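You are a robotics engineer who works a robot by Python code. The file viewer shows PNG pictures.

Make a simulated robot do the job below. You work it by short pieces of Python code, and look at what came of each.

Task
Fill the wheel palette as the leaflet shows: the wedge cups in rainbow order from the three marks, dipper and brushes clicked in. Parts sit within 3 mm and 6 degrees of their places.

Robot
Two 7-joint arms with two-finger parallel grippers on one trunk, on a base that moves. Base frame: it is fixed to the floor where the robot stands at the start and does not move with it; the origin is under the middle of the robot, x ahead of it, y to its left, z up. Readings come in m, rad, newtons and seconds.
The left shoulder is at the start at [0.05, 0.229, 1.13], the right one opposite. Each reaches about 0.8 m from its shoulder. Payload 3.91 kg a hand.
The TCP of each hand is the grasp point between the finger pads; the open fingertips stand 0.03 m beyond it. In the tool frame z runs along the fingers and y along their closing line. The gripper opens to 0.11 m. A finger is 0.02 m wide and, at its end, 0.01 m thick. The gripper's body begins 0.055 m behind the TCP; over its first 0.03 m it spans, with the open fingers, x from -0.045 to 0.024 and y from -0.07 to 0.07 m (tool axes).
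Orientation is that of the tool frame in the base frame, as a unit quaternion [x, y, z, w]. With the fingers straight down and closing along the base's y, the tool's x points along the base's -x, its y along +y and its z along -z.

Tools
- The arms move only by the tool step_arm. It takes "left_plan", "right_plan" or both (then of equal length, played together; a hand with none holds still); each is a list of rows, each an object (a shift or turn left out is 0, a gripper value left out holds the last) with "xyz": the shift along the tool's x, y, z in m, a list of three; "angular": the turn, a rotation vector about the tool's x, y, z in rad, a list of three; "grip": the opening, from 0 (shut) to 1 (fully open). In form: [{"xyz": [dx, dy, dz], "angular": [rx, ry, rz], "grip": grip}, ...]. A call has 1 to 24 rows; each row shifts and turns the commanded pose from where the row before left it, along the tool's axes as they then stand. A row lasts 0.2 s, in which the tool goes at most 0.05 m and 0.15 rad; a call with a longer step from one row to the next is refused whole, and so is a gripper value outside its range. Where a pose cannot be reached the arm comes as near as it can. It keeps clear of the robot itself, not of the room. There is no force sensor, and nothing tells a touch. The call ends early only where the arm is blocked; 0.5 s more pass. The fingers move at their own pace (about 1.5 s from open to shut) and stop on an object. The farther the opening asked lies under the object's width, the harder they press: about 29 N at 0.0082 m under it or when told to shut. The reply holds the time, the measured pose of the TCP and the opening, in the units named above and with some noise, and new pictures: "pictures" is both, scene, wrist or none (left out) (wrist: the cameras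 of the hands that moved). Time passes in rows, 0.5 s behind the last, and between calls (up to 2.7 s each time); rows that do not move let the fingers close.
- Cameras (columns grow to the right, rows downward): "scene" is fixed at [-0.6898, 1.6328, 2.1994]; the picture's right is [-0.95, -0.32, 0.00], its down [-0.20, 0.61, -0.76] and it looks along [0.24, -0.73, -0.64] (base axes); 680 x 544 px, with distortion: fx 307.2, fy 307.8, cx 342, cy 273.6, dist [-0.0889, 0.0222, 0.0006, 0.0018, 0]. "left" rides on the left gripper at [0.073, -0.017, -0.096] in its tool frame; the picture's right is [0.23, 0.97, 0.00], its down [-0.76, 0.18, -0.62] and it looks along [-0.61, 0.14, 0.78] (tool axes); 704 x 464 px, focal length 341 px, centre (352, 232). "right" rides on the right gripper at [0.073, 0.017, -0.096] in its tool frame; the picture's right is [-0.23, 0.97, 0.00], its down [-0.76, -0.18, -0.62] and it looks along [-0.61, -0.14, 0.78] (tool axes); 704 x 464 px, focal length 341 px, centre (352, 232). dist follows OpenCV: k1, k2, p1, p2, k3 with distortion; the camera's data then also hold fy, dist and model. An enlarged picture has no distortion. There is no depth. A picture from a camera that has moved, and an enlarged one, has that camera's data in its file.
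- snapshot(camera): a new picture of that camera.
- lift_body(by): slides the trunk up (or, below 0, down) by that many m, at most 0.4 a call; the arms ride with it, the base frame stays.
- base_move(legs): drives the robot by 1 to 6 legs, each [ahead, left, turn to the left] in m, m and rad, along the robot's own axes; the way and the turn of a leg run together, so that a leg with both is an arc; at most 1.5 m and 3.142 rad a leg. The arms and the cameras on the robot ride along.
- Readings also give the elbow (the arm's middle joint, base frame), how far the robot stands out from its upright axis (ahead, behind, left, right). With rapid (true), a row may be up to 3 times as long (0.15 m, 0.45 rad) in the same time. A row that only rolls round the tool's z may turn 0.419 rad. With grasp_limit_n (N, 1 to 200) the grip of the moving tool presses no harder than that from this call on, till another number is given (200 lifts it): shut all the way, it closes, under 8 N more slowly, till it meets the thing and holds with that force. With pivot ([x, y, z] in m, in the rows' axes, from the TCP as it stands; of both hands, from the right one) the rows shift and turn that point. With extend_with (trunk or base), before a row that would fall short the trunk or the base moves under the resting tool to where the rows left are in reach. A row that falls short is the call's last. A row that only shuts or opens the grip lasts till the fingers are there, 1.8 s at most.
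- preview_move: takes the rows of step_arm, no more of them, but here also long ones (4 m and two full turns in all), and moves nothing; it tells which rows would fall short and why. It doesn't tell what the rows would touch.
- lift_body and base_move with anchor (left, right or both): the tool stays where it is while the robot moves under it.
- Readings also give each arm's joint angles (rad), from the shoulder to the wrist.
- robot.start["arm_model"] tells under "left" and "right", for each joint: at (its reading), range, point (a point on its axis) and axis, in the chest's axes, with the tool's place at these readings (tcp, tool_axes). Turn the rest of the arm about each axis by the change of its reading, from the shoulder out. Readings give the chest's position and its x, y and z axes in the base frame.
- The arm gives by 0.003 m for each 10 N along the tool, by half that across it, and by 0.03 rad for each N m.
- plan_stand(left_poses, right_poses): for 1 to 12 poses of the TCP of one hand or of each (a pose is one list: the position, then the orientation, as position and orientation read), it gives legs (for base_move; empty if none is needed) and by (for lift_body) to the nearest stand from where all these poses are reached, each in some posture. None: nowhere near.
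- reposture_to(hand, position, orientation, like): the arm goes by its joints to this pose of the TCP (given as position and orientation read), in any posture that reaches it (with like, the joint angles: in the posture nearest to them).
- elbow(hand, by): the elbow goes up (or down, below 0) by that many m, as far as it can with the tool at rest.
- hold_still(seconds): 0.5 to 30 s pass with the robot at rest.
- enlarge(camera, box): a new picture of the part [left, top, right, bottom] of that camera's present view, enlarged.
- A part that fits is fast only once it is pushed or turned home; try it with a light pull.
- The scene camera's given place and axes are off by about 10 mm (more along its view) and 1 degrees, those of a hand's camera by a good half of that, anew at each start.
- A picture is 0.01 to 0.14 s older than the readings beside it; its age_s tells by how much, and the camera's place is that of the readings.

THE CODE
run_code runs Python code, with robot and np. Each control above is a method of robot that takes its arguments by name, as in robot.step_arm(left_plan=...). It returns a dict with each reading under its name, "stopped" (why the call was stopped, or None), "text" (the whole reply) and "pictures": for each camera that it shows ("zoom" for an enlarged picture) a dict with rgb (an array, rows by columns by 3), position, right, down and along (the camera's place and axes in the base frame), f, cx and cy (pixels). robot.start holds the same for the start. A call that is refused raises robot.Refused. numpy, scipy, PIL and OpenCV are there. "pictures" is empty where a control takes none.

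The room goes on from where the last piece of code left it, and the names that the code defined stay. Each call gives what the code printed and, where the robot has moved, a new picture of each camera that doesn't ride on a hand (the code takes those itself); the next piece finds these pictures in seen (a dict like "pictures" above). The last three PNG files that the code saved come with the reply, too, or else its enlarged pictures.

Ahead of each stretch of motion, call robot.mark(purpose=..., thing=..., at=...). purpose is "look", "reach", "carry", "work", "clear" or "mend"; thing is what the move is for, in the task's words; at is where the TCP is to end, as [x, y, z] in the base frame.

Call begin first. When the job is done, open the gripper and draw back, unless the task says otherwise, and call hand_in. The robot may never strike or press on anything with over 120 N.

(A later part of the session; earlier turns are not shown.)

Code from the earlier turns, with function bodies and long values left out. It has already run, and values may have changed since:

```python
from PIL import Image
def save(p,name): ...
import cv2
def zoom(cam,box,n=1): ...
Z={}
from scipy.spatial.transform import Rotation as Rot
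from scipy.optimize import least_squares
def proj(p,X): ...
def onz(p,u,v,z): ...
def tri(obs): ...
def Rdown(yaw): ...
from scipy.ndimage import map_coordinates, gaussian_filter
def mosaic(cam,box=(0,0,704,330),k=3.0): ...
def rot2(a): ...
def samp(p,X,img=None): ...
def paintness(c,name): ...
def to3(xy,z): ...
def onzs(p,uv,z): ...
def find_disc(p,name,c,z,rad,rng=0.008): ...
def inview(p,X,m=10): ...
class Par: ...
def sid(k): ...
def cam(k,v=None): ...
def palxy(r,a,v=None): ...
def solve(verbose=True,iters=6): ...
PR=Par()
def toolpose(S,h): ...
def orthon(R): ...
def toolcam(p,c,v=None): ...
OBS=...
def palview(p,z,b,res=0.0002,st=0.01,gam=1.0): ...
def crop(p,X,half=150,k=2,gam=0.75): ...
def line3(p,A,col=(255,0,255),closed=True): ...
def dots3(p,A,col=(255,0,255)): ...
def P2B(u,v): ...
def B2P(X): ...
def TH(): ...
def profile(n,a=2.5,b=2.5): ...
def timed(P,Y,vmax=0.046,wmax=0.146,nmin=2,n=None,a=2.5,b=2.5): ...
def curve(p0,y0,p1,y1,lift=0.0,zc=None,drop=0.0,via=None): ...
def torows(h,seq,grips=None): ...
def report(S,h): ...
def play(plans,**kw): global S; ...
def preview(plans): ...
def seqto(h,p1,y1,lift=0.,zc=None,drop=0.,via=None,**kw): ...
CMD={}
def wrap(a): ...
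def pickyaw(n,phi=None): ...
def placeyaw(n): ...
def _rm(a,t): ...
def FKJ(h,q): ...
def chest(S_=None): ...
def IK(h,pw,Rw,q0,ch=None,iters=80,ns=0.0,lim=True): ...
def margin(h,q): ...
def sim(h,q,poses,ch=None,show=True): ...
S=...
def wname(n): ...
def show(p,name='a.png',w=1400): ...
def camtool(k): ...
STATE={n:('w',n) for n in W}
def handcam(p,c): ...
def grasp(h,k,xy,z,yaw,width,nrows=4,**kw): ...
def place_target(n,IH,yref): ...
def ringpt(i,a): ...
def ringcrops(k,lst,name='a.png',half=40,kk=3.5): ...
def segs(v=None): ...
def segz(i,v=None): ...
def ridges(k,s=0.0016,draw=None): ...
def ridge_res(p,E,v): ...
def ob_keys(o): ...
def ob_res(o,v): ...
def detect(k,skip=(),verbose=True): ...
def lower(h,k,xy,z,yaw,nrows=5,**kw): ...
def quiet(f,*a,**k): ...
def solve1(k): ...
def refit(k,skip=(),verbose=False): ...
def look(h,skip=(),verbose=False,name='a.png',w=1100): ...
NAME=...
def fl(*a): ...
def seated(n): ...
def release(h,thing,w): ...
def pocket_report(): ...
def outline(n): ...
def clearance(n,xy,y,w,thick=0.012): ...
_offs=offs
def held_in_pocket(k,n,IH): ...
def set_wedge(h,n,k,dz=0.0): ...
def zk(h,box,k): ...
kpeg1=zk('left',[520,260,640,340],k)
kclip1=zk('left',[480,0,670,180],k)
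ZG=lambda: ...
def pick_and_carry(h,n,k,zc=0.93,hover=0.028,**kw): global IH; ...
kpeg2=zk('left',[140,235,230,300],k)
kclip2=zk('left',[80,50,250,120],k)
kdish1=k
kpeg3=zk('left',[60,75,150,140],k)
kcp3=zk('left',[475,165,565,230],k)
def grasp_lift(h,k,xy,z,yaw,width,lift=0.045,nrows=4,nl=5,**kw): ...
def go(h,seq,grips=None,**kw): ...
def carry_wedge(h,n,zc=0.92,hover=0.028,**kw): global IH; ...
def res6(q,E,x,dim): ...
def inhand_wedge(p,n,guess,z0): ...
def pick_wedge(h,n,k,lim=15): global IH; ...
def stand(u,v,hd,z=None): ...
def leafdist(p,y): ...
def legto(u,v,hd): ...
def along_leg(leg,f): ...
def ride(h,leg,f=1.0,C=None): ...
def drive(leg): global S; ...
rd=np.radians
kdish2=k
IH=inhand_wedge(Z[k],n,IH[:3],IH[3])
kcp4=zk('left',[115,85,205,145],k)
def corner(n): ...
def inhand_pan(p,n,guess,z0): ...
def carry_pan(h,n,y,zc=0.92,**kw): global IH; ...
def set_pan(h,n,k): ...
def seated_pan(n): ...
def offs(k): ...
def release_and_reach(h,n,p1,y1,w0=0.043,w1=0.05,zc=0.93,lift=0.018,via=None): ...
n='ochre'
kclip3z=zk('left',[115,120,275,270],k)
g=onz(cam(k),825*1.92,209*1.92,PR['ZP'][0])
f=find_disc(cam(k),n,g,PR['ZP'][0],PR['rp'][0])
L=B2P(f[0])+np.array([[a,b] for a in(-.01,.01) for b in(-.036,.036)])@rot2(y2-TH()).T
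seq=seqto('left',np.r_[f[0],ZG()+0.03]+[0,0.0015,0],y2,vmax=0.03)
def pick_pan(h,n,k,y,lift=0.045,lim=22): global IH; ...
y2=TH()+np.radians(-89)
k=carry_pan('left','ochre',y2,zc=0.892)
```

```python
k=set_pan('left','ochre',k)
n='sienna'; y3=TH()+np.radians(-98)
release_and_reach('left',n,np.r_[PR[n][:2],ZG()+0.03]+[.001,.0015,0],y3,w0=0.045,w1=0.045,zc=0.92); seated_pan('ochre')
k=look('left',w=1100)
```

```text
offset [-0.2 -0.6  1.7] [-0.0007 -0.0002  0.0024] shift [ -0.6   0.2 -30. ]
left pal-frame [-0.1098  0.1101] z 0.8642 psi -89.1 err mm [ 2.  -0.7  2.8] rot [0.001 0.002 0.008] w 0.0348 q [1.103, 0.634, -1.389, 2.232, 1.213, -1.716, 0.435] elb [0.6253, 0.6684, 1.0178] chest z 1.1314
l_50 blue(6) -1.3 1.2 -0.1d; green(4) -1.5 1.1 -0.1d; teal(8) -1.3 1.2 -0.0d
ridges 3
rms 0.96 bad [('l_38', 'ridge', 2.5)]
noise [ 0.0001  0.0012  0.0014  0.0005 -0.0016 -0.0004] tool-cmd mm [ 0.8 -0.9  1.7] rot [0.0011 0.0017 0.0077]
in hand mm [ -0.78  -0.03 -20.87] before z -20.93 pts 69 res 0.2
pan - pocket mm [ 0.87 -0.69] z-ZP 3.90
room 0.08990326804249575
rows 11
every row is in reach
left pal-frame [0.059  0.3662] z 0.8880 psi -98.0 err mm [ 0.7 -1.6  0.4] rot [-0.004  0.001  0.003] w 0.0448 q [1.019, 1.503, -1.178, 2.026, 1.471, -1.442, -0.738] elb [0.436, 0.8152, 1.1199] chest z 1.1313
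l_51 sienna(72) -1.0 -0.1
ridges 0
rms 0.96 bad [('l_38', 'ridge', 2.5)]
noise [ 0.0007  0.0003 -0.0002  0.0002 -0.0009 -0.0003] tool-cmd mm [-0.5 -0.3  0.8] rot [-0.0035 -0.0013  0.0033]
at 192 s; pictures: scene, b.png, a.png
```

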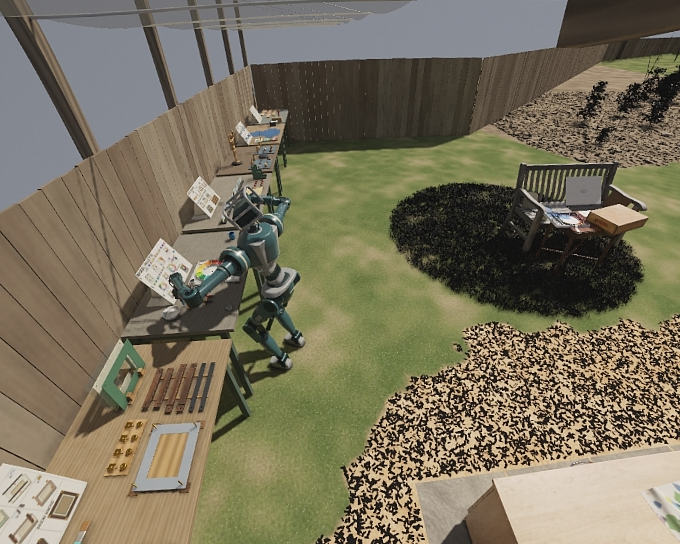

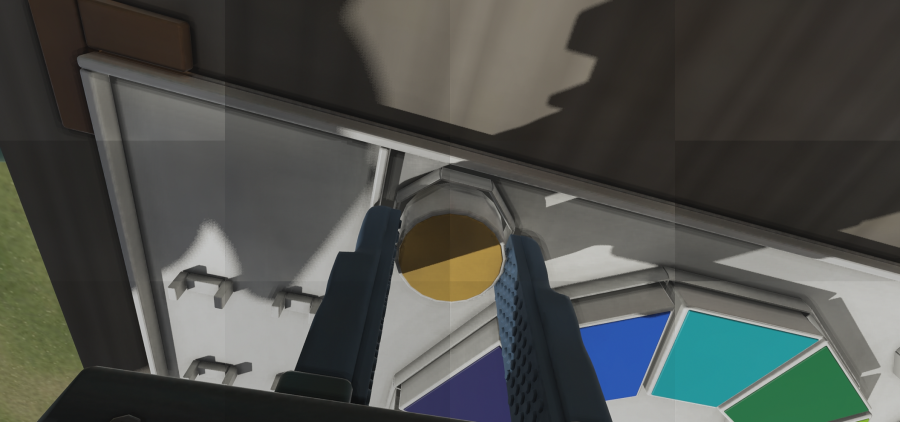

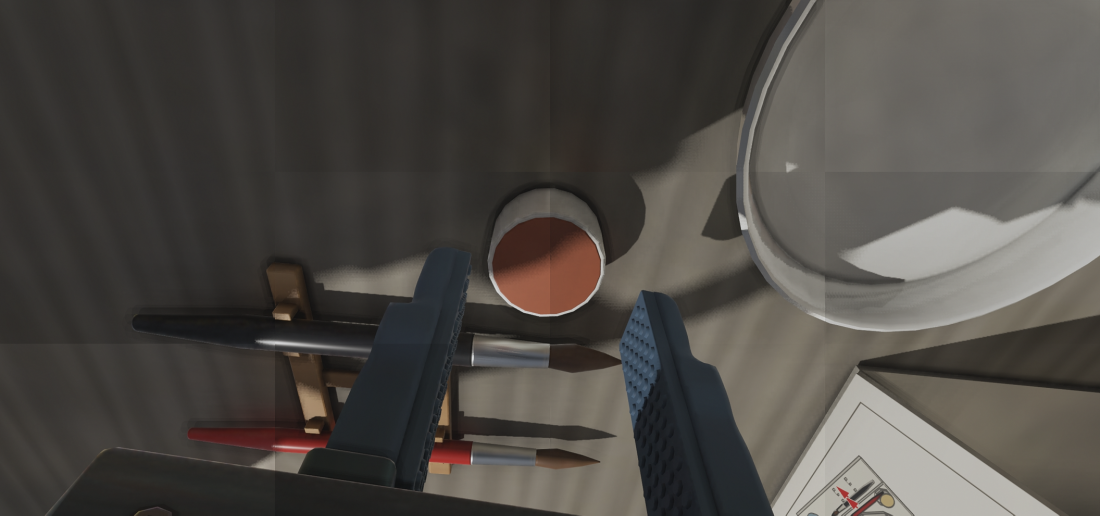

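```python
kdish3=k; kbr2=k
y4=TH()+np.radians(-80); print('finger room',clearance('sienna',corner('sienna'),y4,0.045))
pick_pan('left','sienna',k,y3,lift=0.04)
k=carry_pan('left','sienna',y4,zc=0.905)
```

```text
finger room (0.0092, 'red')
left pal-frame [0.0568 0.3646] z 0.8979 psi -98.1 err mm [-0.1 -2.5  1.3] rot [-0.004  0.001  0.005] w 0.0346 q [1.021, 1.506, -1.148, 2.04, 1.485, -1.47, -0.73] elb [0.4333, 0.8188, 1.1205] chest z 1.1313
in hand mm [ -1.38  -0.   -19.01] before z -19.21 pts 66 res 0.16
room 0.09420813256331065
rows 14
every row is in reach
left pal-frame [-0.1096 -0.1145] z 0.8896 psi -80.0 err mm [ 1.6 -0.9  0. ] rot [-0.005 -0.002  0.001] w 0.0346 q [1.264, -0.063, -1.37, 1.407, 1.227, -1.723, 0.464] elb [0.6791, 0.4612, 1.0417] chest z 1.1308
l_52 red(8) -0.6 0.6 -0.1d; ro(8) -0.7 0.6 -0.1d; orange(8) -0.8 0.4 -0.1d; rv(6) -0.8 1.4 0.1d
ridges 13
rms 0.96 bad []
noise [-0.      0.0005  0.0005  0.0012 -0.0006  0.0004] tool-cmd mm [1.2 0.4 1.3] rot [-0.0047 -0.0018  0.0042]
in hand mm [ -1.3    0.   -19.07] before z -19.01 pts 55 res 0.08
at 199 s; pictures: scene, c.png, a.png
```

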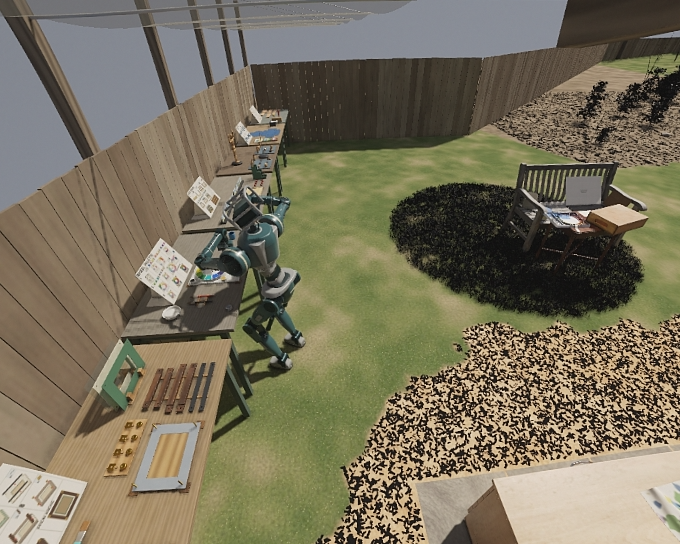

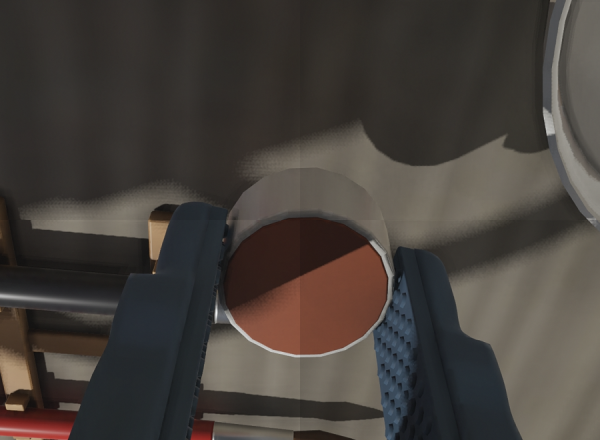

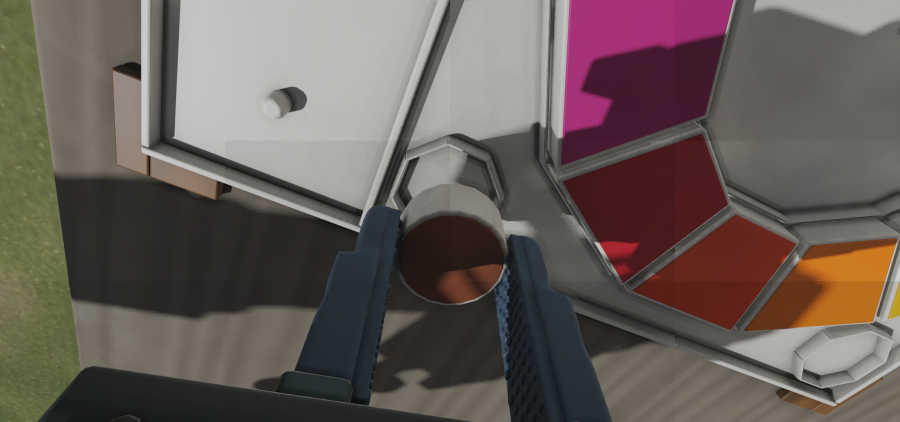

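```python
kpeg4=zk('left',[175,50,265,115],k)
k=set_pan('left','sienna',k)
# dish: hand-picked points on the rim's outer top edge (far side) in several views
ims=[]
for kk,half in [('l_1',150),('l_2',200),(kdish2,450),(kdish3,520),(kdish1,420),('l_46',380)]:
    q=crop(cam(kk),np.r_[P2B(.16,.41),0.835],half,260/half,gam=1.0); a=np.linspace(0,2*np.pi,48)
    dots3(q,to3(P2B(.16,.41)+0.055*np.c_[np.cos(a),np.sin(a)],0.845),(255,0,0)); ims.append(q['rgb'][:520,:520])
Image.fromarray(np.vstack([np.hstack(ims[:3]),np.hstack(ims[3:])])).save('a.png')
```

```text
offset [0.6 0.3 1.4] [-0.0023 -0.0009  0.0021] shift [ -1.4  -0.7 -29.6]
left pal-frame [-0.1119 -0.1154] z 0.8628 psi -80.1 err mm [ 1.2 -1.9  2.8] rot [-0.001  0.003  0.005] w 0.0346 q [1.218, -0.066, -1.405, 1.382, 1.19, -1.679, 0.45] elb [0.6727, 0.4597, 1.0271] chest z 1.1308
l_53 red(8) 0.0 -0.1 -0.1d; ro(8) 0.1 -0.1 -0.1d; orange(4) 0.3 -0.5 0.1d; rv(6) -0.2 -0.1 -0.1d
ridges 4
rms 0.96 bad []
noise [ 0.0004 -0.0001  0.0006  0.     -0.0009  0.001 ] tool-cmd mm [ 1.5 -0.1  2.7] rot [-0.0017  0.0027  0.0052]
in hand mm [ -1.31  -0.   -19.08] before z -19.07 pts 59 res 0.15
pan - pocket mm [ 0.64 -0.75] z-ZP 5.17
at 200 s; pictures: scene, b.png, a.png
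```

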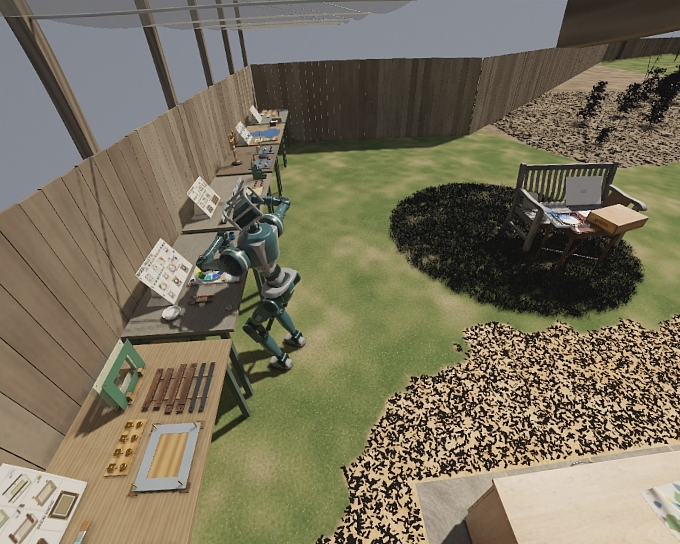

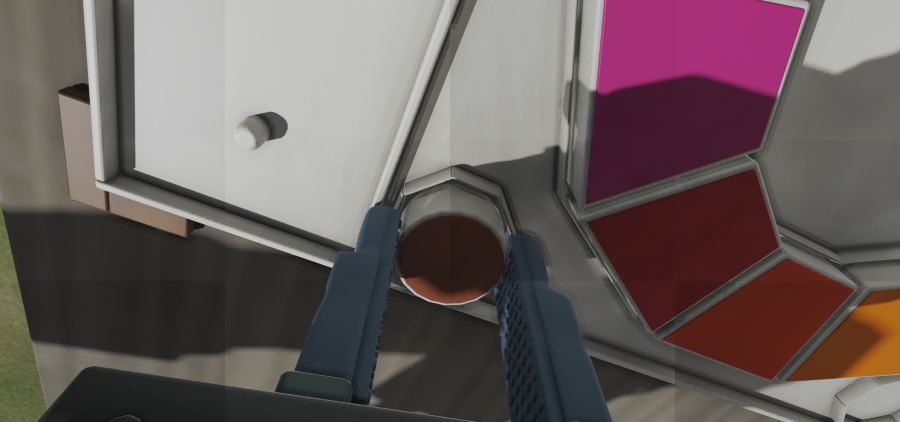

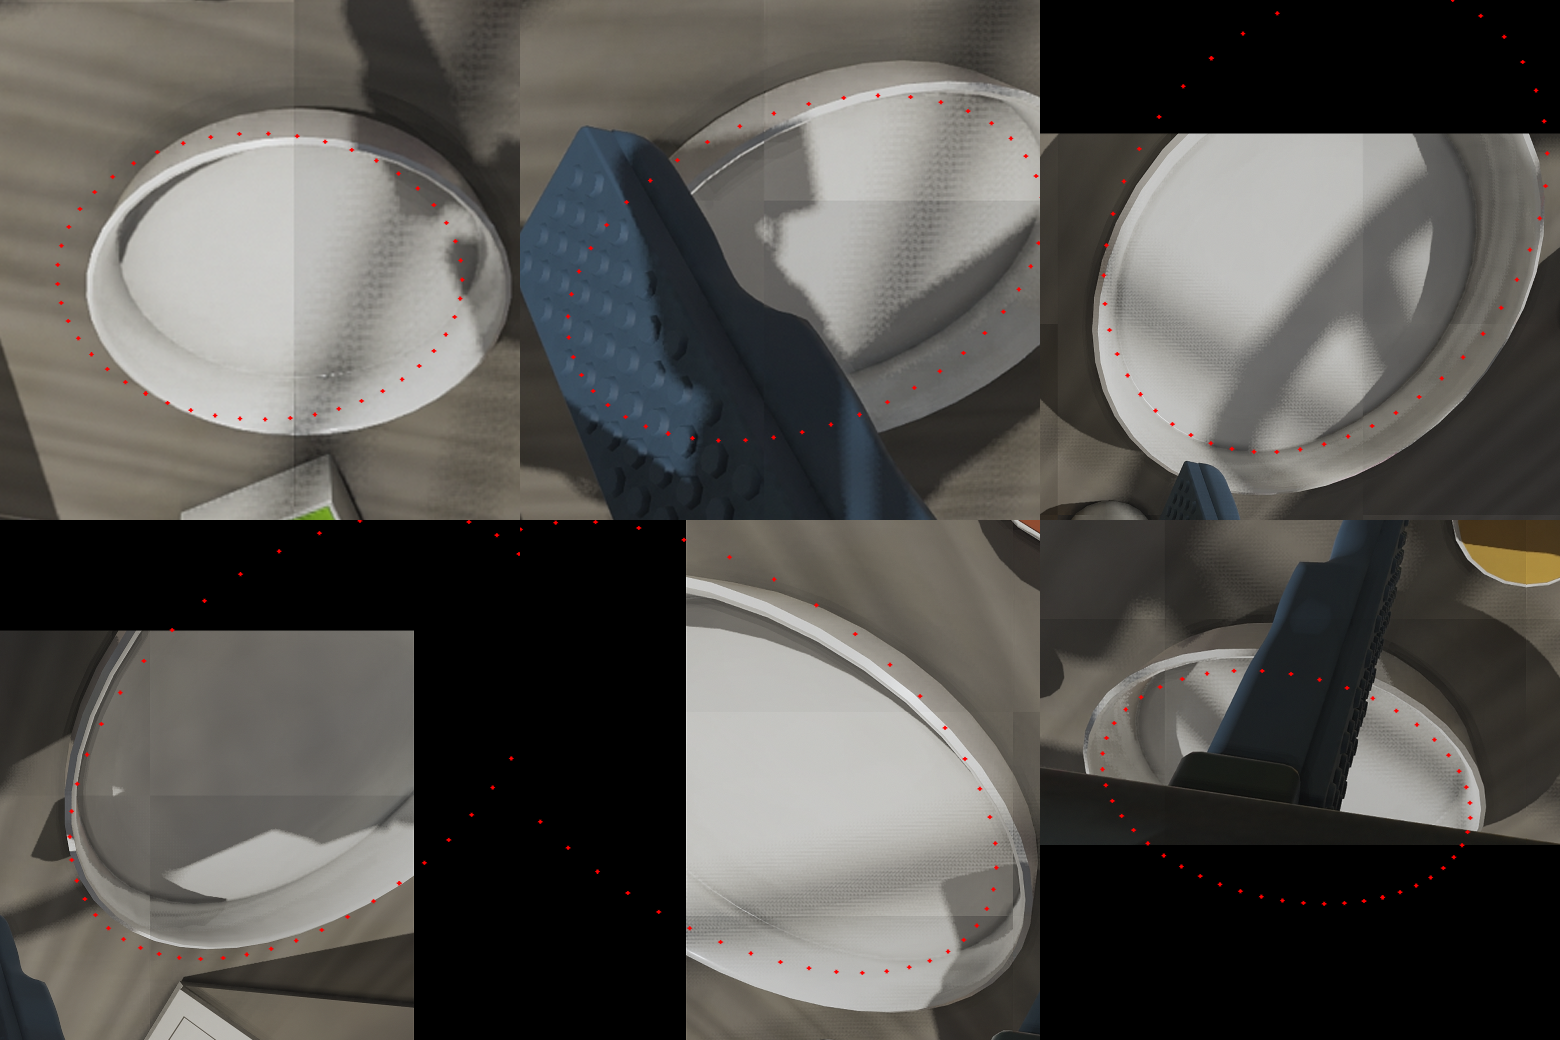

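```python
tiles=[('l_1',150,(0,0),[(87,285),(100,335),(140,387),(200,420),(295,434),(400,416),(470,370),(510,290),(295,136),(200,150),(120,205),(400,158)]),
 (kdish2,450,(1040,0),[(1093,330),(1103,395),(1135,448),(1270,494),(1350,479),(1430,428),(1500,345),(1535,270),(1544,190),(1105,240),(1140,170)]),
 (kdish3,520,(0,520),[(80,880),(130,930),(205,948),(300,931),(400,886)]),(kdish1,420,(520,520),[(890,1012),(970,995),(1020,945)])]
DO=[(crop(cam(kk),np.r_[P2B(.16,.41),0.835],half,260/half),np.array(pts,float)-off) for kk,half,off,pts in tiles]
r=least_squares(lambda x:np.concatenate([np.linalg.norm(onzs(q,uv,x[2])-x[:2],axis=1)-x[3] for q,uv in DO])*1e3,np.r_[P2B(.16,.42),0.845,0.057],x_scale=1e-3,loss='soft_l1',f_scale=0.3)
print(B2P(r.x),r.x[2:],r.fun.round(1)); DISH=r.x.copy()
def circle_edges(p,c,z,R,s=0.0015,n=120,sign=-1,minstep=12):
    a=np.linspace(0,2*np.pi,n,endpoint=False); N=np.c_[np.cos(a),np.sin(a)]; t=np.arange(-s-.0006,s+.0006,0.00005)
    C=samp(p,to3(c[:2]+(R+t[None,:,None])*N[:,None,:],z)); m=C.mean(-1); g=sign*gaussian_filter(m,(0,3),order=(0,1)); out=[]
    for i in range(n):
        j=12+g[i,12:-12].argmax()
        if C[i].min()<0 or j in(12,len(t)-13) or sign*(m[i,j+8]-m[i,j-8])<minstep: continue
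        out.append(c[:2]+(R+t[j])*N[i])
    return proj(p,to3(np.array(out),z)) if out else np.zeros((0,2))
for it in range(2):
    DO=[(cam(kk),circle_edges(cam(kk),DISH[:2],DISH[2],DISH[3],s=0.001,minstep=25)) for kk in ['l_1','l_2','l_3',kdish1,kdish2,kdish3,'l_46']]
    r=least_squares(lambda x:np.concatenate([np.linalg.norm(onzs(q,uv,x[2])-x[:2],axis=1)-x[3] for q,uv in DO if len(uv)])*1e3,DISH,x_scale=1e-3,loss='cauchy',f_scale=0.2); DISH=r.x.copy()
    print(B2P(r.x),r.x[2:],[len(uv) for q,uv in DO],np.median(np.abs(r.fun)))
ims=[]
for kk,half in [('l_1',150),(kdish2,450),(kdish1,420),('s_yg',130),(kdish3,520),('l_46',380)]:
    q=crop(cam(kk),np.r_[DISH[:2],0.835],half,260/half,gam=1.0); a=np.linspace(0,2*np.pi,40); U=np.c_[np.cos(a),np.sin(a)]
    dots3(q,to3(DISH[:2]+DISH[3]*U,DISH[2]),(255,0,0)); dots3(q,to3(DISH[:2]+0.052*U,0.8192),(0,255,0)); dots3(q,to3(DISH[:2]+0.05*U,0.83),(0,0,255)); ims.append(q['rgb'][:520,:520])
Image.fromarray(np.vstack([np.hstack(ims[:3]),np.hstack(ims[3:])])).save('a.png')
```

```text
[0.156  0.4198] [0.8505 0.0571] [-0.5 -0.8  0.3  0.6 -0.5 -0.3 -0.8 -0.1  0.1  0.9 -0.2 -1.  -0.8  0.1  0.8  0.2  1.4  0.1 -0.7 -0.   0.2  0.2  0.5  0.2  0.1 -0.1 -0.7  0.6  0.1
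 -0.  -0.3]
[0.1556 0.4198] [0.8508 0.0569] [105, 62, 33, 70, 78, 38, 49] 0.08516737897626414
[0.1556 0.4198] [0.8508 0.0569] [105, 63, 31, 70, 79, 38, 45] 0.09733028395073062
at 200 s; pictures: a.png
```

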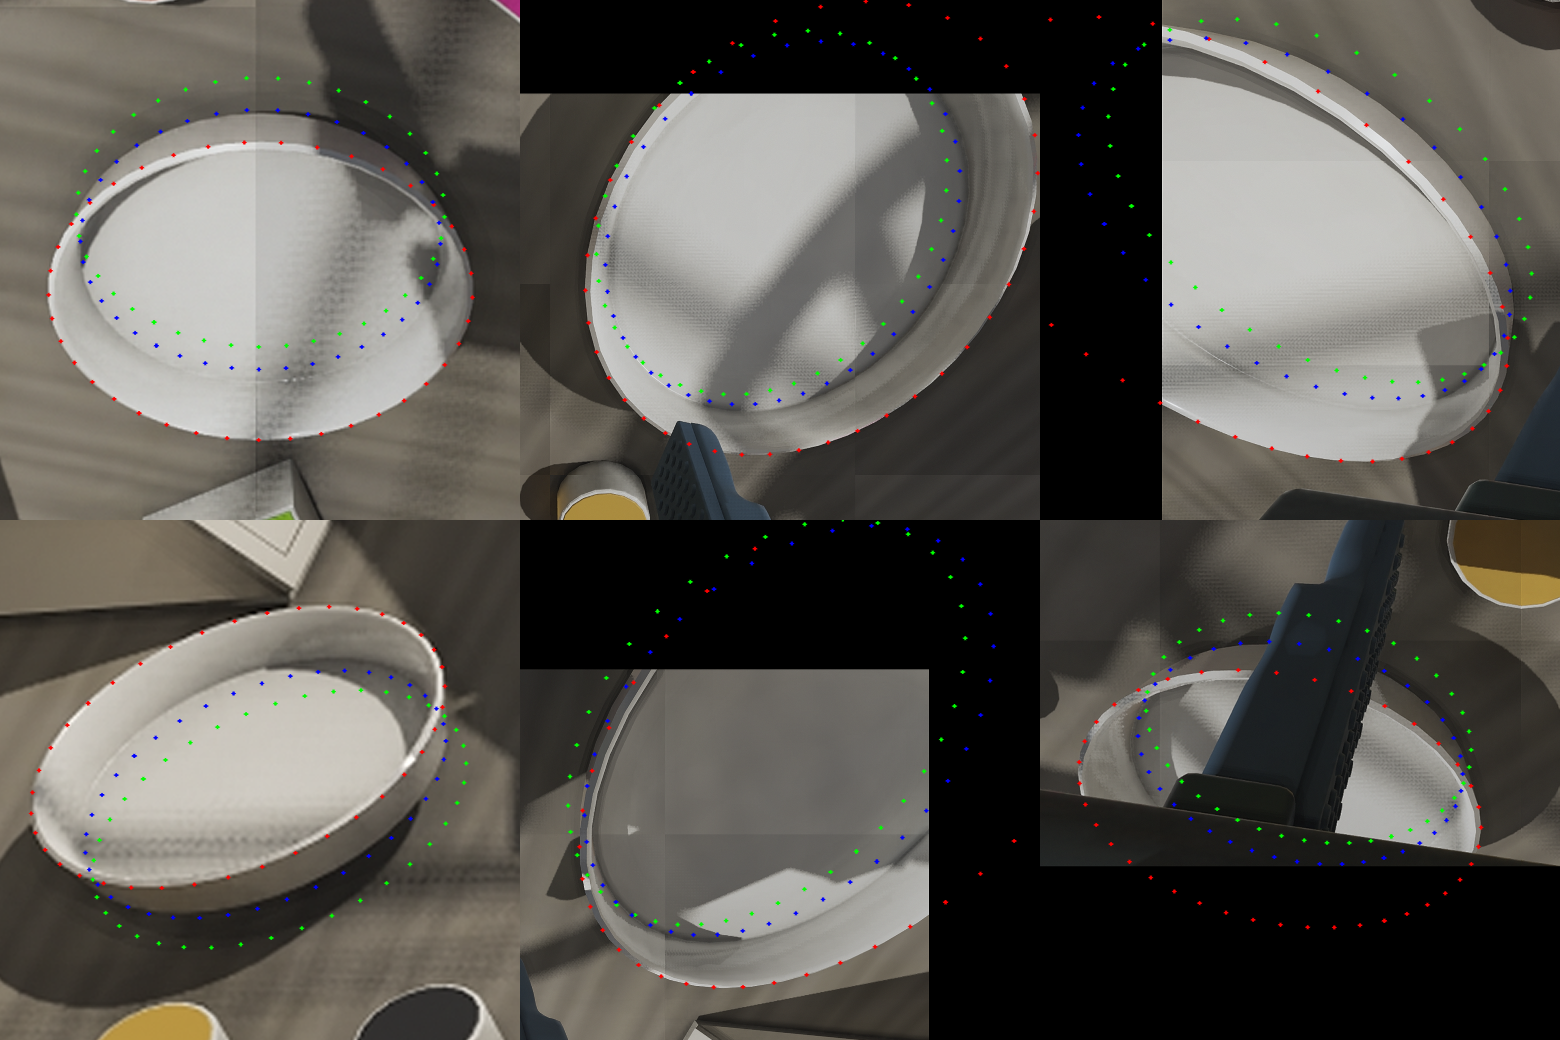

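```python
# polar unwrap: radius against angle at trial heights, from several views
def polar(p,c,z,r0=0.044,r1=0.060,res=0.0001):
    a=np.linspace(0,2*np.pi,700); rr=np.arange(r1,r0,-res); A,Rr=np.meshgrid(a,rr); im=samp(p,to3(c[:2]+np.stack([Rr*np.cos(A+TH()),Rr*np.sin(A+TH())],-1),z)).clip(0,255).astype(np.uint8)
    for r_ in np.arange(0.046,r1,0.002): y=int((r1-r_)/res); cv2.putText(im,'%d'%round(r_*1e3),(0,y+4),0,.35,(255,0,255)); im[y,20::25]=(255,0,255)
    return im
rows=[]
for kk in ['l_1',kdish2,kdish3,kdish1]:
    rows.append(np.hstack([polar(cam(kk),DISH,z) for z in (0.832,0.835)]))
Image.fromarray(np.vstack(rows)).save('a.png')
rows=[]
for kk in ['l_1',kdish2,kdish3,kdish1]:
    rows.append(np.hstack([polar(cam(kk),DISH,z) for z in (0.838,DISH[2])]))
Image.fromarray(np.vstack(rows)).save('b.png')
```

```text
at 200 s; pictures: a.png, b.png
```

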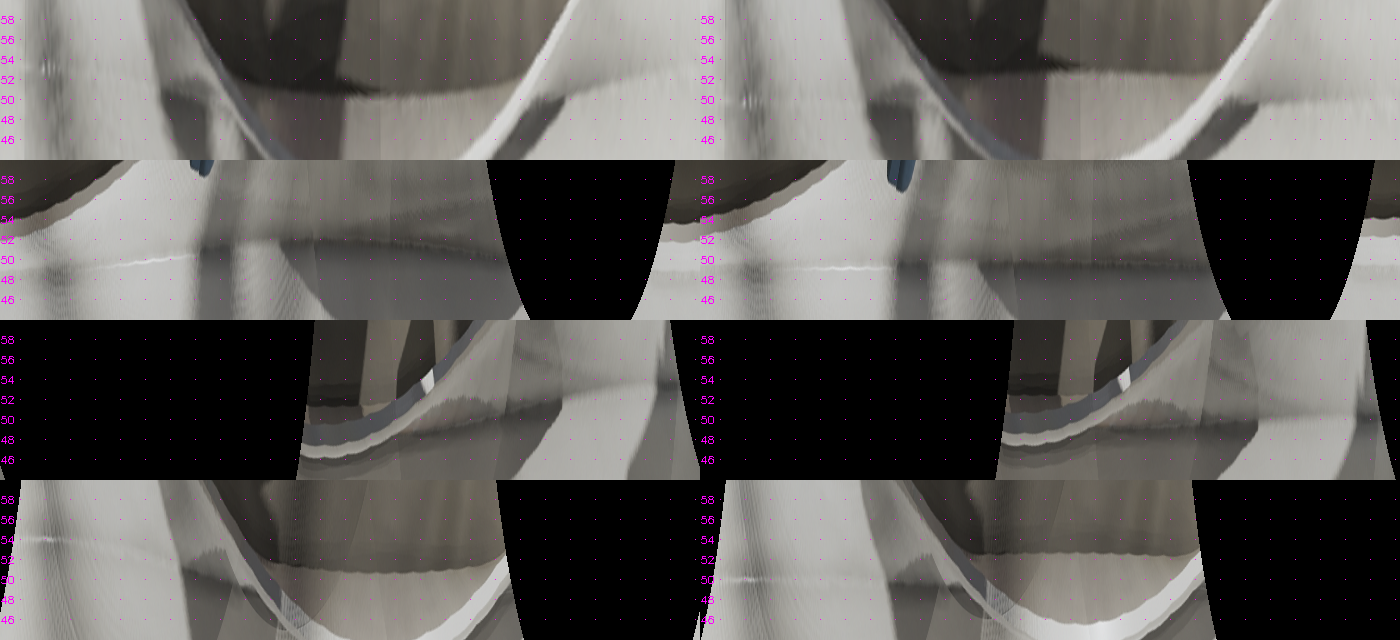

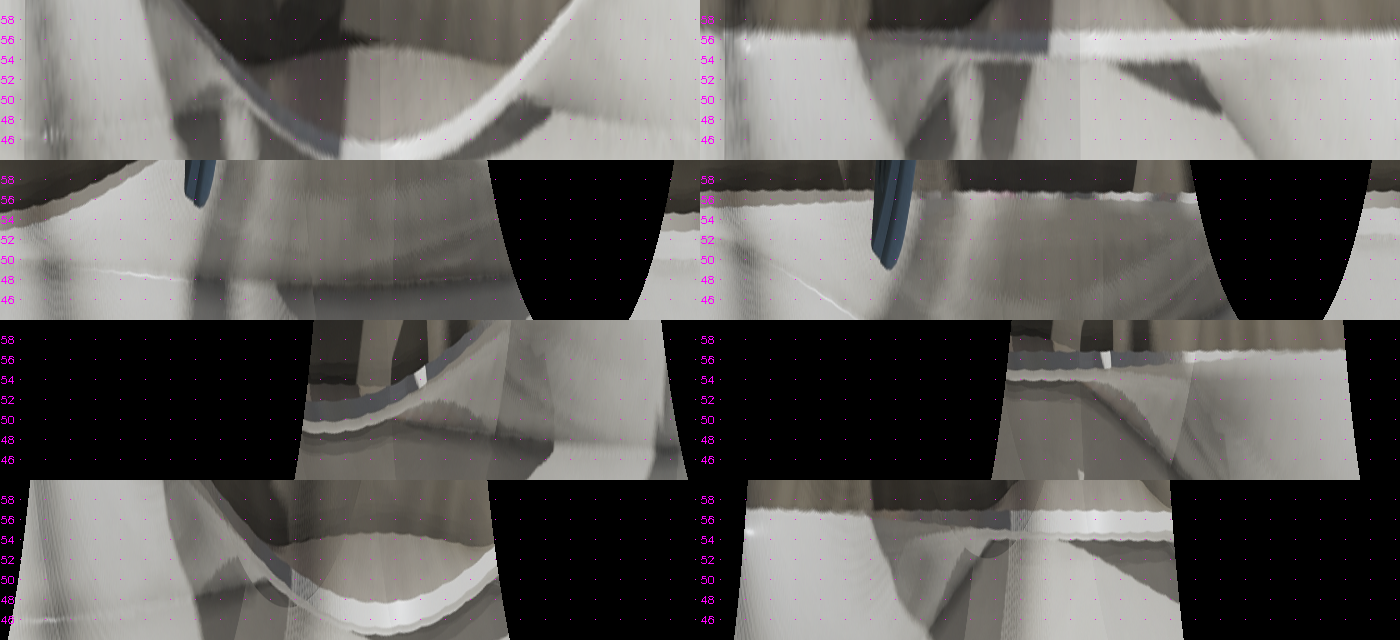

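```python
def sib(kz):
    for k_ in Z:
        if k_!=kz and 'S' in Z[k_] and np.allclose(Z[k_]['position'],Z[kz]['position']): return k_
for kz in [kpeg1,kpeg2,kpeg3,kpeg4,kcp3,kcp4,kclip1,kclip2,kclip3z]: print(kz,sib(kz),sid(kz) in PR.v)
b=(-0.215,-0.145,0.015,0.105)
ims=[palview(cam(kk),0.833,b,res=0.0002,st=0.01,gam=0.8) for kk in [kclip1,'l_23',kclip3z,'l_48','l_27','l_50']]
def stretch(im):
    g=im.astype(float); m=(im.sum(-1)>0)&(im[...,1]>0); lo,hi=np.percentile(g[m],[1,99.5]); o=np.clip((g-lo)/(hi-lo)*255,0,255).astype(np.uint8); return o
ims=[stretch(i) for i in ims]
Image.fromarray(np.vstack([np.hstack(ims[:3]),np.hstack(ims[3:])])).save('a.png')
ims=[]
for kk in [kpeg1,kpeg2,kpeg3,kpeg4]:
    ims.append(stretch(palview(cam(kk),0.834,(-0.195,-0.165,-0.115,-0.085),res=0.0001,st=0.005)))
ims2=[stretch(palview(cam(kk),0.834,(-0.015,0.015,-0.015,0.015),res=0.0001,st=0.005)) for kk in [kcp3,kcp4,'l_5','l_11']]
Image.fromarray(np.vstack([np.hstack([i[:300,:300] for i in ims]),np.hstack([i[:300,:300] for i in ims2])])).save('b.png')
```

```text
l_21z45 l_21 True
l_27z55 l_27 True
l_30z60 l_30 True
l_52z89 l_52 True
l_30z61 l_30 True
l_41z75 l_41 True
l_22z47 l_22 True
l_27z56 l_27 True
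l_47z83 l_47 True
at 200 s; pictures: a.png, b.png
```

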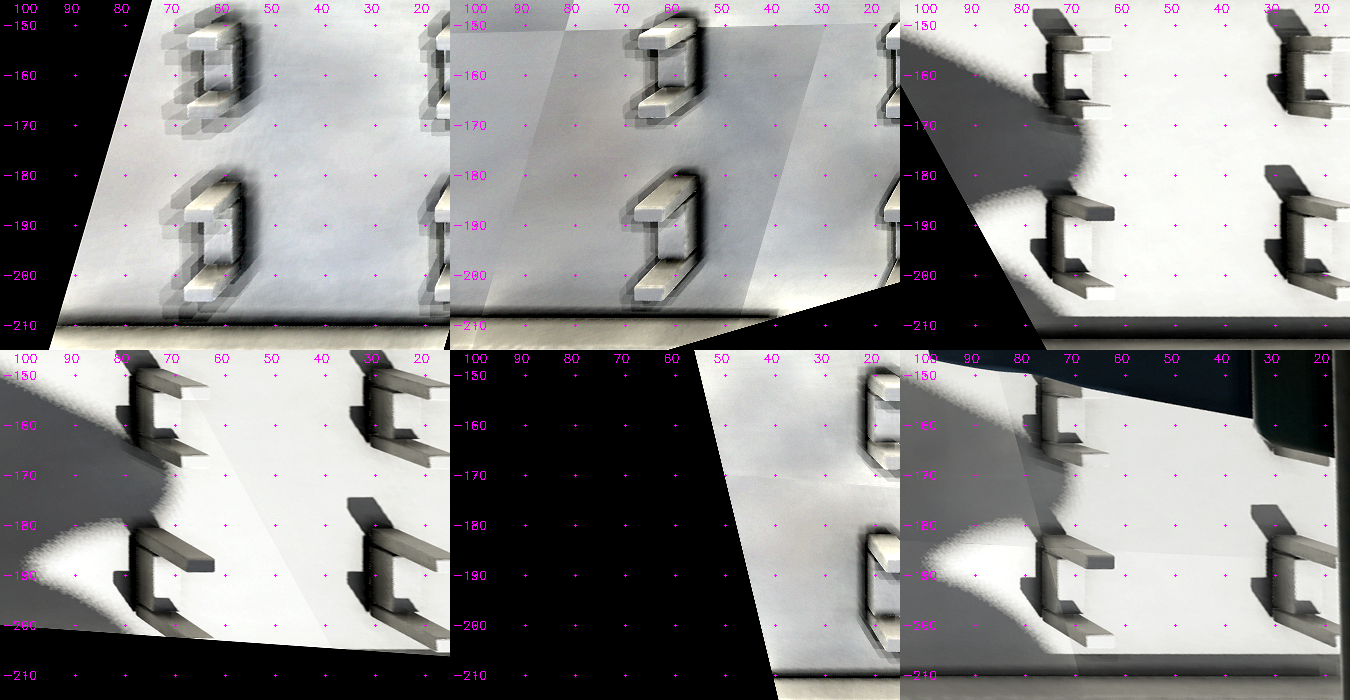

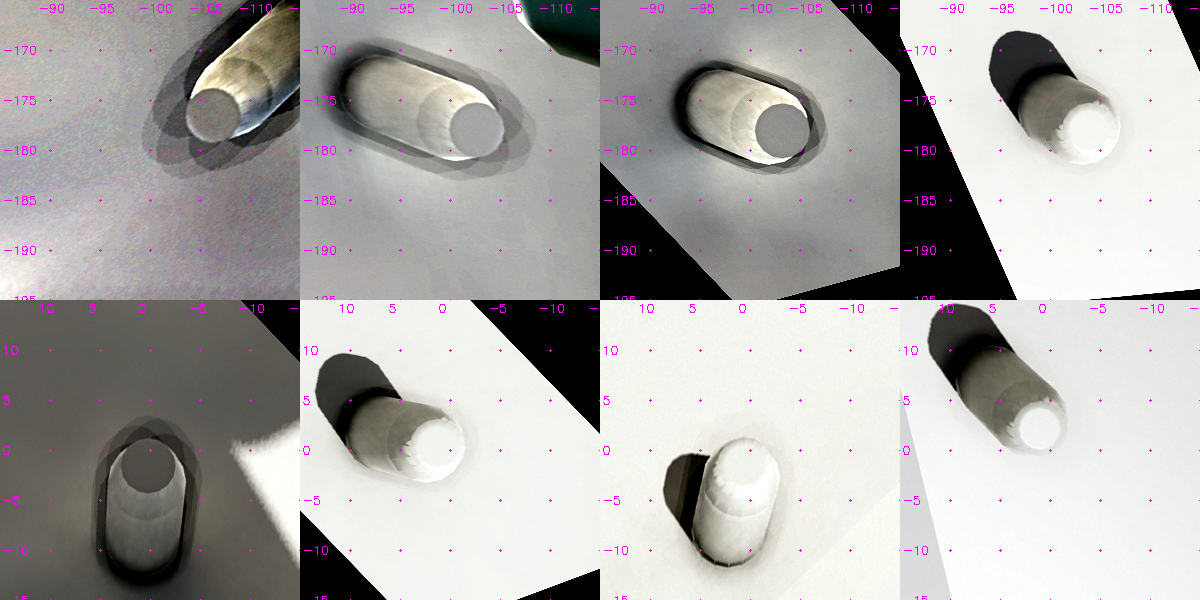

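```python
def tri_ortho(lst,z,u1,v1,res):
    ob=[]
    for kk,x,y in lst:
        X=np.r_[P2B(u1-y*res,v1-x*res),z]; ob.append((cam(kk),*proj(cam(kk),X)[0]))
    X,e=tri(ob); return np.r_[B2P(X),X[2]],e
PEGD,e=tri_ortho([(kpeg1,212,115),(kpeg2,176,128),(kpeg3,181,130),(kpeg4,194,129)],0.834,-0.165,-0.085,1e-4); print('dipper peg',PEGD,e)
PEGC,e=tri_ortho([(kcp3,148,166),(kcp4,137,146),('l_5',146,163)],0.834,0.015,0.015,1e-4); print('centre peg',PEGC,e)
for nm,l in [('red far post',[(kclip1,202,44),('l_23',654-450,43),(kclip3z,1097-900,44),('l_48',195,393-350)]),('red near post',[(kclip1,202,112),('l_23',654-450,111),(kclip3z,1097-900,112),('l_48',193,461-350)]),
             ('black far post',[(kclip1,199,215),('l_23',649-450,216),(kclip3z,1100-900,213),('l_48',200,565-350),('l_50',1100-900,562-350)]),('black near post',[(kclip1,199,295),('l_23',649-450,295),(kclip3z,1100-900,294),('l_50',1100-900,641-350)])]:
    print(nm,*tri_ortho(l,0.833,-0.145,0.105,2e-4))
print(PR['ZF'],PR['ZT'],PR['ZW'])
def Rlean(y,t): return Rdown(y)*Rot.from_rotvec([t,0,0])
for SC in [(-0.474,-0.012,-10),(-0.45,-0.02,0),(-0.485,0.0,-15)]:
    print(SC); ch=stand(*SC)
    poses=[('grey',np.r_[PR['grey'],0.9],TH()+rd(-70)),('grey',np.r_[PR['grey'],0.858],TH()+rd(-70)),(' place',np.r_[corner('grey'),0.89],TH()+rd(-90)),(' place',np.r_[corner('grey'),0.861],TH()+rd(-90)),
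      ('dish',np.r_[P2B(0.047,0.42),0.87],TH()+rd(-90)),(' place',np.r_[P2B(-0.11,0),0.87],TH()+rd(-90)),('brush',np.r_[P2B(-0.007,0.328),0.855],TH()),(' place',np.r_[P2B(-0.196,0.04),0.89],TH()+rd(-90)),(' place',np.r_[P2B(-0.196,0.04),0.855],TH()+rd(-90))]
    sim('left',np.array(S['left_joint angles']),poses,ch=ch)
    sim('right',np.array(S['right_joint angles']),[('dipper',np.r_[P2B(-0.07,-0.43),0.88],TH()+rd(-30)),(' place',np.r_[P2B(-0.177,-0.104),0.92],TH()+rd(-30))],ch=ch)
```

```text
dipper peg [-0.1784 -0.1045  0.8325] [0.0002, 0.0002, 0.0003, 0.0005]
centre peg [0.0001 0.0001 0.8322] [0.0001, 0.0, 0.0001]
red far post [-0.154   0.065   0.8321] [0.0002, 0.0001, 0.0001, 0.0001]
red near post [-0.1677  0.0651  0.832 ] [0.0001, 0.0001, 0.0002, 0.0002]
black far post [-0.1877  0.0651  0.8332] [0.0001, 0.0003, 0.0002, 0.0002, 0.0004]
black near post [-0.2036  0.065   0.8332] [0.0002, 0.0002, 0.0001, 0.0005]
[0.823] [0.8384] [0.8426]
(-0.474, -0.012, -10)
grey       [ 0.97  2.13 -1.37  2.37  1.56 -1.13 -0.78] e 0.0000 margin 0.15 j4 elbow [-0.07  0.5   0.09]
grey       [ 0.77  2.07 -1.38  2.33  1.46 -0.94 -0.71] e 0.0000 margin 0.18 j4 elbow [-0.04  0.51  0.1 ]
 place     [ 1.46 -0.08 -1.53  0.64  1.47 -1.51 -0.68] e 0.0000 margin 0.33 j2 elbow [ 0.36  0.19 -0.03]
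 place     [ 1.41 -0.09 -1.52  0.6   1.42 -1.48 -0.7 ] e 0.0000 margin 0.31 j2 elbow [ 0.35  0.18 -0.05]
dish       [ 1.3   1.33 -1.46  1.42  1.53 -1.41 -1.3 ] e 0.0000 margin 0.59 j6 elbow [ 0.14  0.52 -0.02]
 place     [ 1.49  0.54 -1.73  2.05  1.42 -1.42  0.14] e 0.0000 margin 0.46 j4 elbow [ 0.33  0.37 -0.02]
brush      [ 1.25  1.37 -1.48  1.82  1.45 -1.37  0.63] e 0.0000 margin 0.63 j6 elbow [ 0.13  0.53 -0.02]
 place     [ 1.56  0.62 -1.78  2.41  1.41 -1.43  0.41] e 0.0000 margin 0.10 j4 elbow [ 0.31  0.39 -0.01]
 place     [ 1.47  0.61 -1.84  2.38  1.28 -1.41  0.4 ] e 0.0000 margin 0.14 j4 elbow [ 0.31  0.39 -0.03]
dipper     [ 1.41  1.08 -1.55  1.67 -1.66  1.46 -2.2 ] e 0.0000 margin 0.55 j6 elbow [ 0.21 -0.49 -0.03]
 place     [ 1.73  0.4  -1.79  2.17 -1.54  1.36 -1.05] e 0.0000 margin 0.35 j4 elbow [ 0.34 -0.33  0.04]
(-0.45, -0.02, 0)
grey       [ 0.97  1.91 -1.26  2.34  1.53 -1.26 -0.75] e 0.0000 margin 0.17 j4 elbow [-0.02  0.53  0.05]
grey       [ 0.7   1.87 -1.18  2.3   1.43 -1.08 -0.7 ] e 0.0000 margin 0.21 j4 elbow [0.01 0.53 0.06]
 place     [ 1.46 -0.37 -1.51  0.39  1.44 -1.51 -0.81] e 0.0000 margin 0.03 j2 elbow [ 0.33  0.1  -0.03]
 place     [ 1.4  -0.4  -1.46  0.29  1.36 -1.47 -0.86] e 0.0070 margin 0.00 j2 elbow [ 0.32  0.09 -0.05]
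dish       [ 1.38  1.1  -1.52  1.36  1.51 -1.44 -1.31] e 0.0000 margin 0.57 j6 elbow [ 0.2   0.5  -0.03]
 place     [ 1.52  0.35 -1.76  2.    1.44 -1.4   0.09] e 0.0000 margin 0.52 j4 elbow [ 0.35  0.32 -0.02]
brush      [ 1.35  1.15 -1.56  1.76  1.44 -1.4   0.62] e 0.0000 margin 0.61 j6 elbow [ 0.19  0.5  -0.03]
 place     [ 1.6   0.44 -1.81  2.36  1.43 -1.39  0.36] e 0.0000 margin 0.15 j4 elbow [0.34 0.34 0.  ]
 place     [ 1.51  0.43 -1.86  2.33  1.31 -1.38  0.36] e 0.0000 margin 0.19 j4 elbow [ 0.34  0.34 -0.02]
dipper     [ 1.23  1.43 -1.39  1.93 -1.67  1.43 -2.12] e 0.0000 margin 0.57 j6 elbow [ 0.11 -0.53 -0.02]
 place     [ 1.7   0.56 -1.78  2.37 -1.59  1.4  -0.81] e 0.0000 margin 0.14 j4 elbow [ 0.32 -0.38  0.03]
(-0.485, 0.0, -15)
grey       [ 0.98  2.23 -1.43  2.39  1.57 -1.08 -0.77] e 0.0000 margin 0.12 j4 elbow [-0.09  0.49  0.1 ]
grey       [ 0.77  2.15 -1.46  2.36  1.46 -0.87 -0.69] e 0.0000 margin 0.16 j4 elbow [-0.06  0.5   0.11]
 place     [ 1.46  0.03 -1.53  0.7   1.47 -1.52 -0.64] e 0.0000 margin 0.43 j2 elbow [ 0.36  0.22 -0.03]
 place     [ 1.41  0.01 -1.52  0.66  1.44 -1.47 -0.66] e 0.0000 margin 0.41 j2 elbow [ 0.36  0.21 -0.05]
dish       [ 1.25  1.43 -1.42  1.47  1.54 -1.39 -1.28] e 0.0000 margin 0.61 j6 elbow [ 0.11  0.53 -0.02]
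 place     [ 1.48  0.61 -1.71  2.07  1.41 -1.44  0.16] e 0.0000 margin 0.44 j4 elbow [ 0.31  0.39 -0.03]
brush      [ 1.19  1.46 -1.44  1.85  1.46 -1.35  0.66] e 0.0000 margin 0.66 j6 elbow [ 0.1   0.54 -0.02]
 place     [ 1.54  0.68 -1.76  2.42  1.4  -1.45  0.44] e 0.0000 margin 0.09 j4 elbow [ 0.3   0.41 -0.01]
 place     [ 1.46  0.68 -1.82  2.39  1.27 -1.42  0.44] e 0.0000 margin 0.13 j4 elbow [ 0.3   0.41 -0.03]
dipper     [ 1.45  0.91 -1.59  1.5  -1.64  1.45 -2.28] e 0.0000 margin 0.55 j6 elbow [ 0.26 -0.46 -0.02]
 place     [ 1.73  0.34 -1.79  2.07 -1.52  1.36 -1.17] e 0.0000 margin 0.44 j4 elbow [ 0.35 -0.31  0.04]
at 200 s; pictures: none, as the robot has not moved
```

```python
SC=(-0.474,-0.012,-10); leg=legto(*SC); print(leg)
c0,y0=along_leg(leg,0); c1,y1=along_leg(leg,1)
def back(p,y): return np.r_[c0+rot2(y0-y1)@(p[:2]-c1),p[2]],y+y0-y1
yg_=TH()+rd(-70)
a=back(np.r_[PR['grey'],ZG()+0.032],yg_); b=back(np.r_[PR['grey'],ZG()],yg_); c_=back(np.r_[corner('grey'),0.89],TH()+rd(-75)); d_=back(np.r_[corner('grey'),0.861],TH()+rd(-75))
s1=seqto('left',a[0],a[1],lift=0.018,zc=0.915,n=9); s2=timed(*curve(a[0],a[1],c_[0],c_[1],zc=0.905),n=11)
preview({'left':(s1+[b,a]+s2+[d_],)})
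for f in np.linspace(0,1,5): print(B2P(ride('left',leg,f,{'p':a[0],'y':a[1]})[0]).round(3),B2P(ride('right',leg,f)[0]).round(3),B2P(along_leg(leg,f)[0]).round(3))
print('leaflet at place',leafdist(np.r_[corner('grey'),0.861],TH()+rd(-75)),leafdist(np.r_[corner('grey'),0.861],TH()+rd(-100)),clearance('grey',corner('grey'),TH()+rd(-75),0.043),clearance('grey',corner('grey'),TH()+rd(-40),0.043))
```

```text
[0.015174233981496948, -0.17029626294662892, 0.2711942906550898]
left hand would fall short: row 6, 7, 8 (row 6: joint 4 at its end (1 is at the shoulder); short by 0.032 m and 0.0 rad; another posture of the arm reaches the last pose; with extend_with the robot looks for a place from which the rows are in reach)
[-0.066  0.475] [-0.278 -0.322] [-0.437  0.154]
[-0.102  0.459] [-0.26  -0.351] [-0.45   0.114]
[-0.137  0.441] [-0.24  -0.378] [-0.461  0.072]
[-0.171  0.42 ] [-0.218 -0.404] [-0.469  0.03 ]
[-0.203  0.397] [-0.194 -0.428] [-0.474 -0.012]
leaflet at place 0.030301151040066036 0.027486375884599543 (0.0212, 'orange') (0.0331, 'yo')
at 200 s; pictures: scene
```

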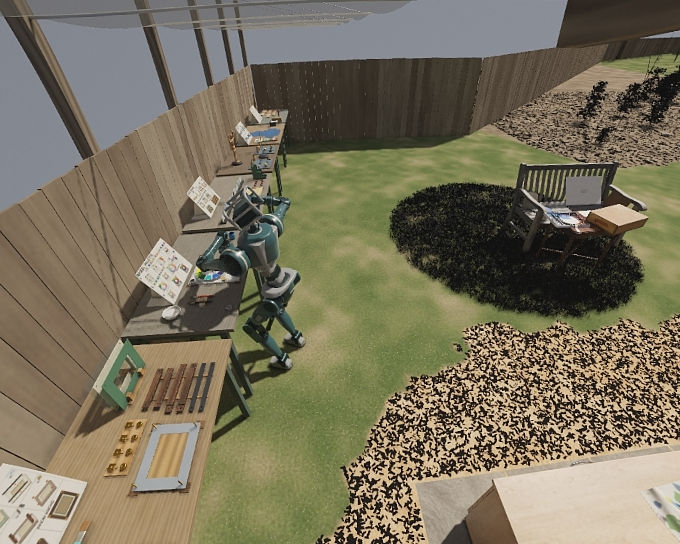

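```python
via=np.r_[rot2(TH())@[0.075,0],0]
s1=seqto('left',a[0],a[1],lift=0.018,zc=0.915,n=9,via=via); s2=timed(*curve(a[0],a[1],c_[0],c_[1],zc=0.905,via=np.r_[rot2(TH()-rd(15))@[0.02,0.01],0]),n=11)
r=preview({'left':(s1+[b,a]+s2+[d_],)})
assert 'every row is in reach' in r['text']
robot.mark(purpose='reach',thing=NAME['grey'],at=fl(PR['grey'],ZG()))
seq=[(CMD['left']['p'],CMD['left']['y'])]+seqto('left',a[0],a[1],lift=0.018,zc=0.915,via=via)
go('left',seq,{0:0.045,4:0.052}); seated_pan('sienna')
drive(leg)
k=look('left',w=900)
```

```text
every row is in reach
rows 17
every row is in reach
left pal-frame [-0.0683  0.4724] z 0.8911 psi -85.5 err mm [-1.1 -3.8  1.5] rot [-0.004 -0.007  0.003] w 0.0515 q [1.012, 2.122, -1.435, 2.374, 1.522, -1.119, -0.759] elb [0.2757, 0.7907, 1.2099] chest z 1.1329
None stand [-0.4731 -0.0114] -9.85220400890252
left pal-frame [-0.2053  0.3953] z 0.8912 psi -69.8 err mm [-2.  -3.1  1.6] rot [-0.001 -0.006  0.006] w 0.0515 q [1.011, 2.122, -1.435, 2.374, 1.52, -1.119, -0.757] elb [0.1718, 0.5897, 1.2114] chest z 1.1311
right pal-frame [-0.1906 -0.426 ] z 1.0493 psi -10.2 err mm [-0.2  1.7 -0.7] rot [ 0.002  0.002 -0.003] w 0.1101 q [1.548, 1.395, -1.169, 2.075, -1.381, 1.901, -2.423] elb [0.6018, -0.376, 1.1378] chest z 1.1311
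l_54 grey(72) -0.5 0.5
ridges 0
rms 0.96 bad []
noise [-0.0002  0.0006 -0.0004  0.0005  0.0001 -0.    ] tool-cmd mm [-3.1 -3.4  1. ] rot [-0.002  -0.0065  0.0049]
at 207 s; pictures: scene, a.png
```

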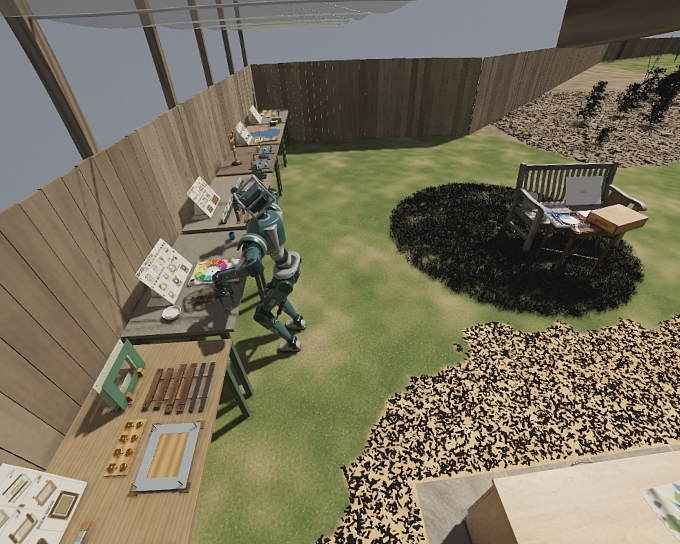

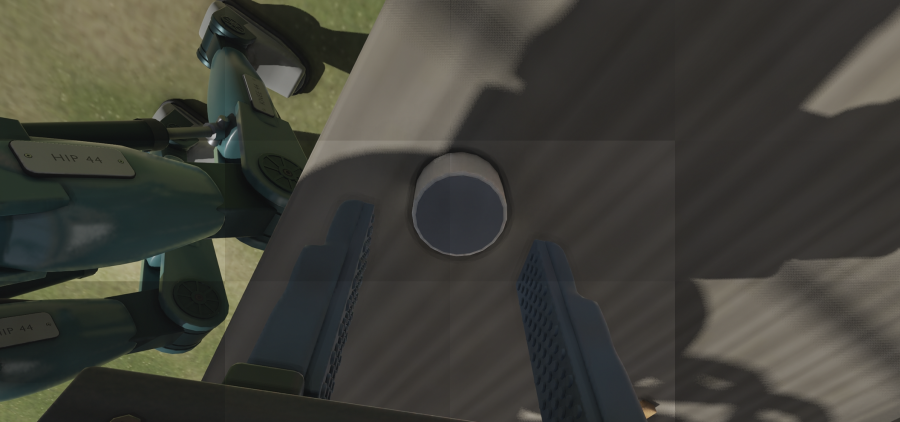

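```python
GAIN=[0.8]
def offs(k):
    o,r=_offs(k); return o*GAIN[0]+np.array([-0.0001,0.0001,0.0005]),r*0.5
pick_pan('left','grey',k,CMD['left']['y'],lift=0.04); GAIN[0]=0.65
k=carry_pan('left','grey',TH()+rd(-75),zc=0.905,via=np.r_[rot2(TH())@[0.01,0.005],0])
```

```text
left pal-frame [-0.2041  0.3947] z 0.8958 psi -70.0 err mm [-3.  -5.  -0.5] rot [-0.001 -0.006  0.008] w 0.0347 q [0.995, 2.128, -1.398, 2.368, 1.548, -1.129, -0.768] elb [0.1752, 0.587, 1.2131] chest z 1.1329
in hand mm [ -0.19   0.03 -18.75] before z -19.22 pts 54 res 0.13
room 0.042210003899334166
rows 15
every row is in reach
left pal-frame [ 0.1122 -0.1118] z 0.8945 psi -75.0 err mm [-0.6 -0.1  5.2] rot [-0.001 -0.006  0.008] w 0.0347 q [1.388, -0.087, -1.288, 0.649, 1.22, -1.595, -0.422] elb [0.66, 0.3746, 1.0831] chest z 1.1319
l_55 ro(4) -0.3 0.4 -0.1d; orange(6) -0.1 0.2 -0.2d
ridges 7
rms 0.96 bad []
noise [ 0.0001  0.0004 -0.0004 -0.0007 -0.0018  0.002 ] tool-cmd mm [-0.8  1.6  5.8] rot [ 0.001  -0.0056  0.0086]
in hand mm [ -3.96  -0.86 -14.21] before z -18.75 pts 51 res 0.27
at 215 s; pictures: scene, c.png, a.png
```

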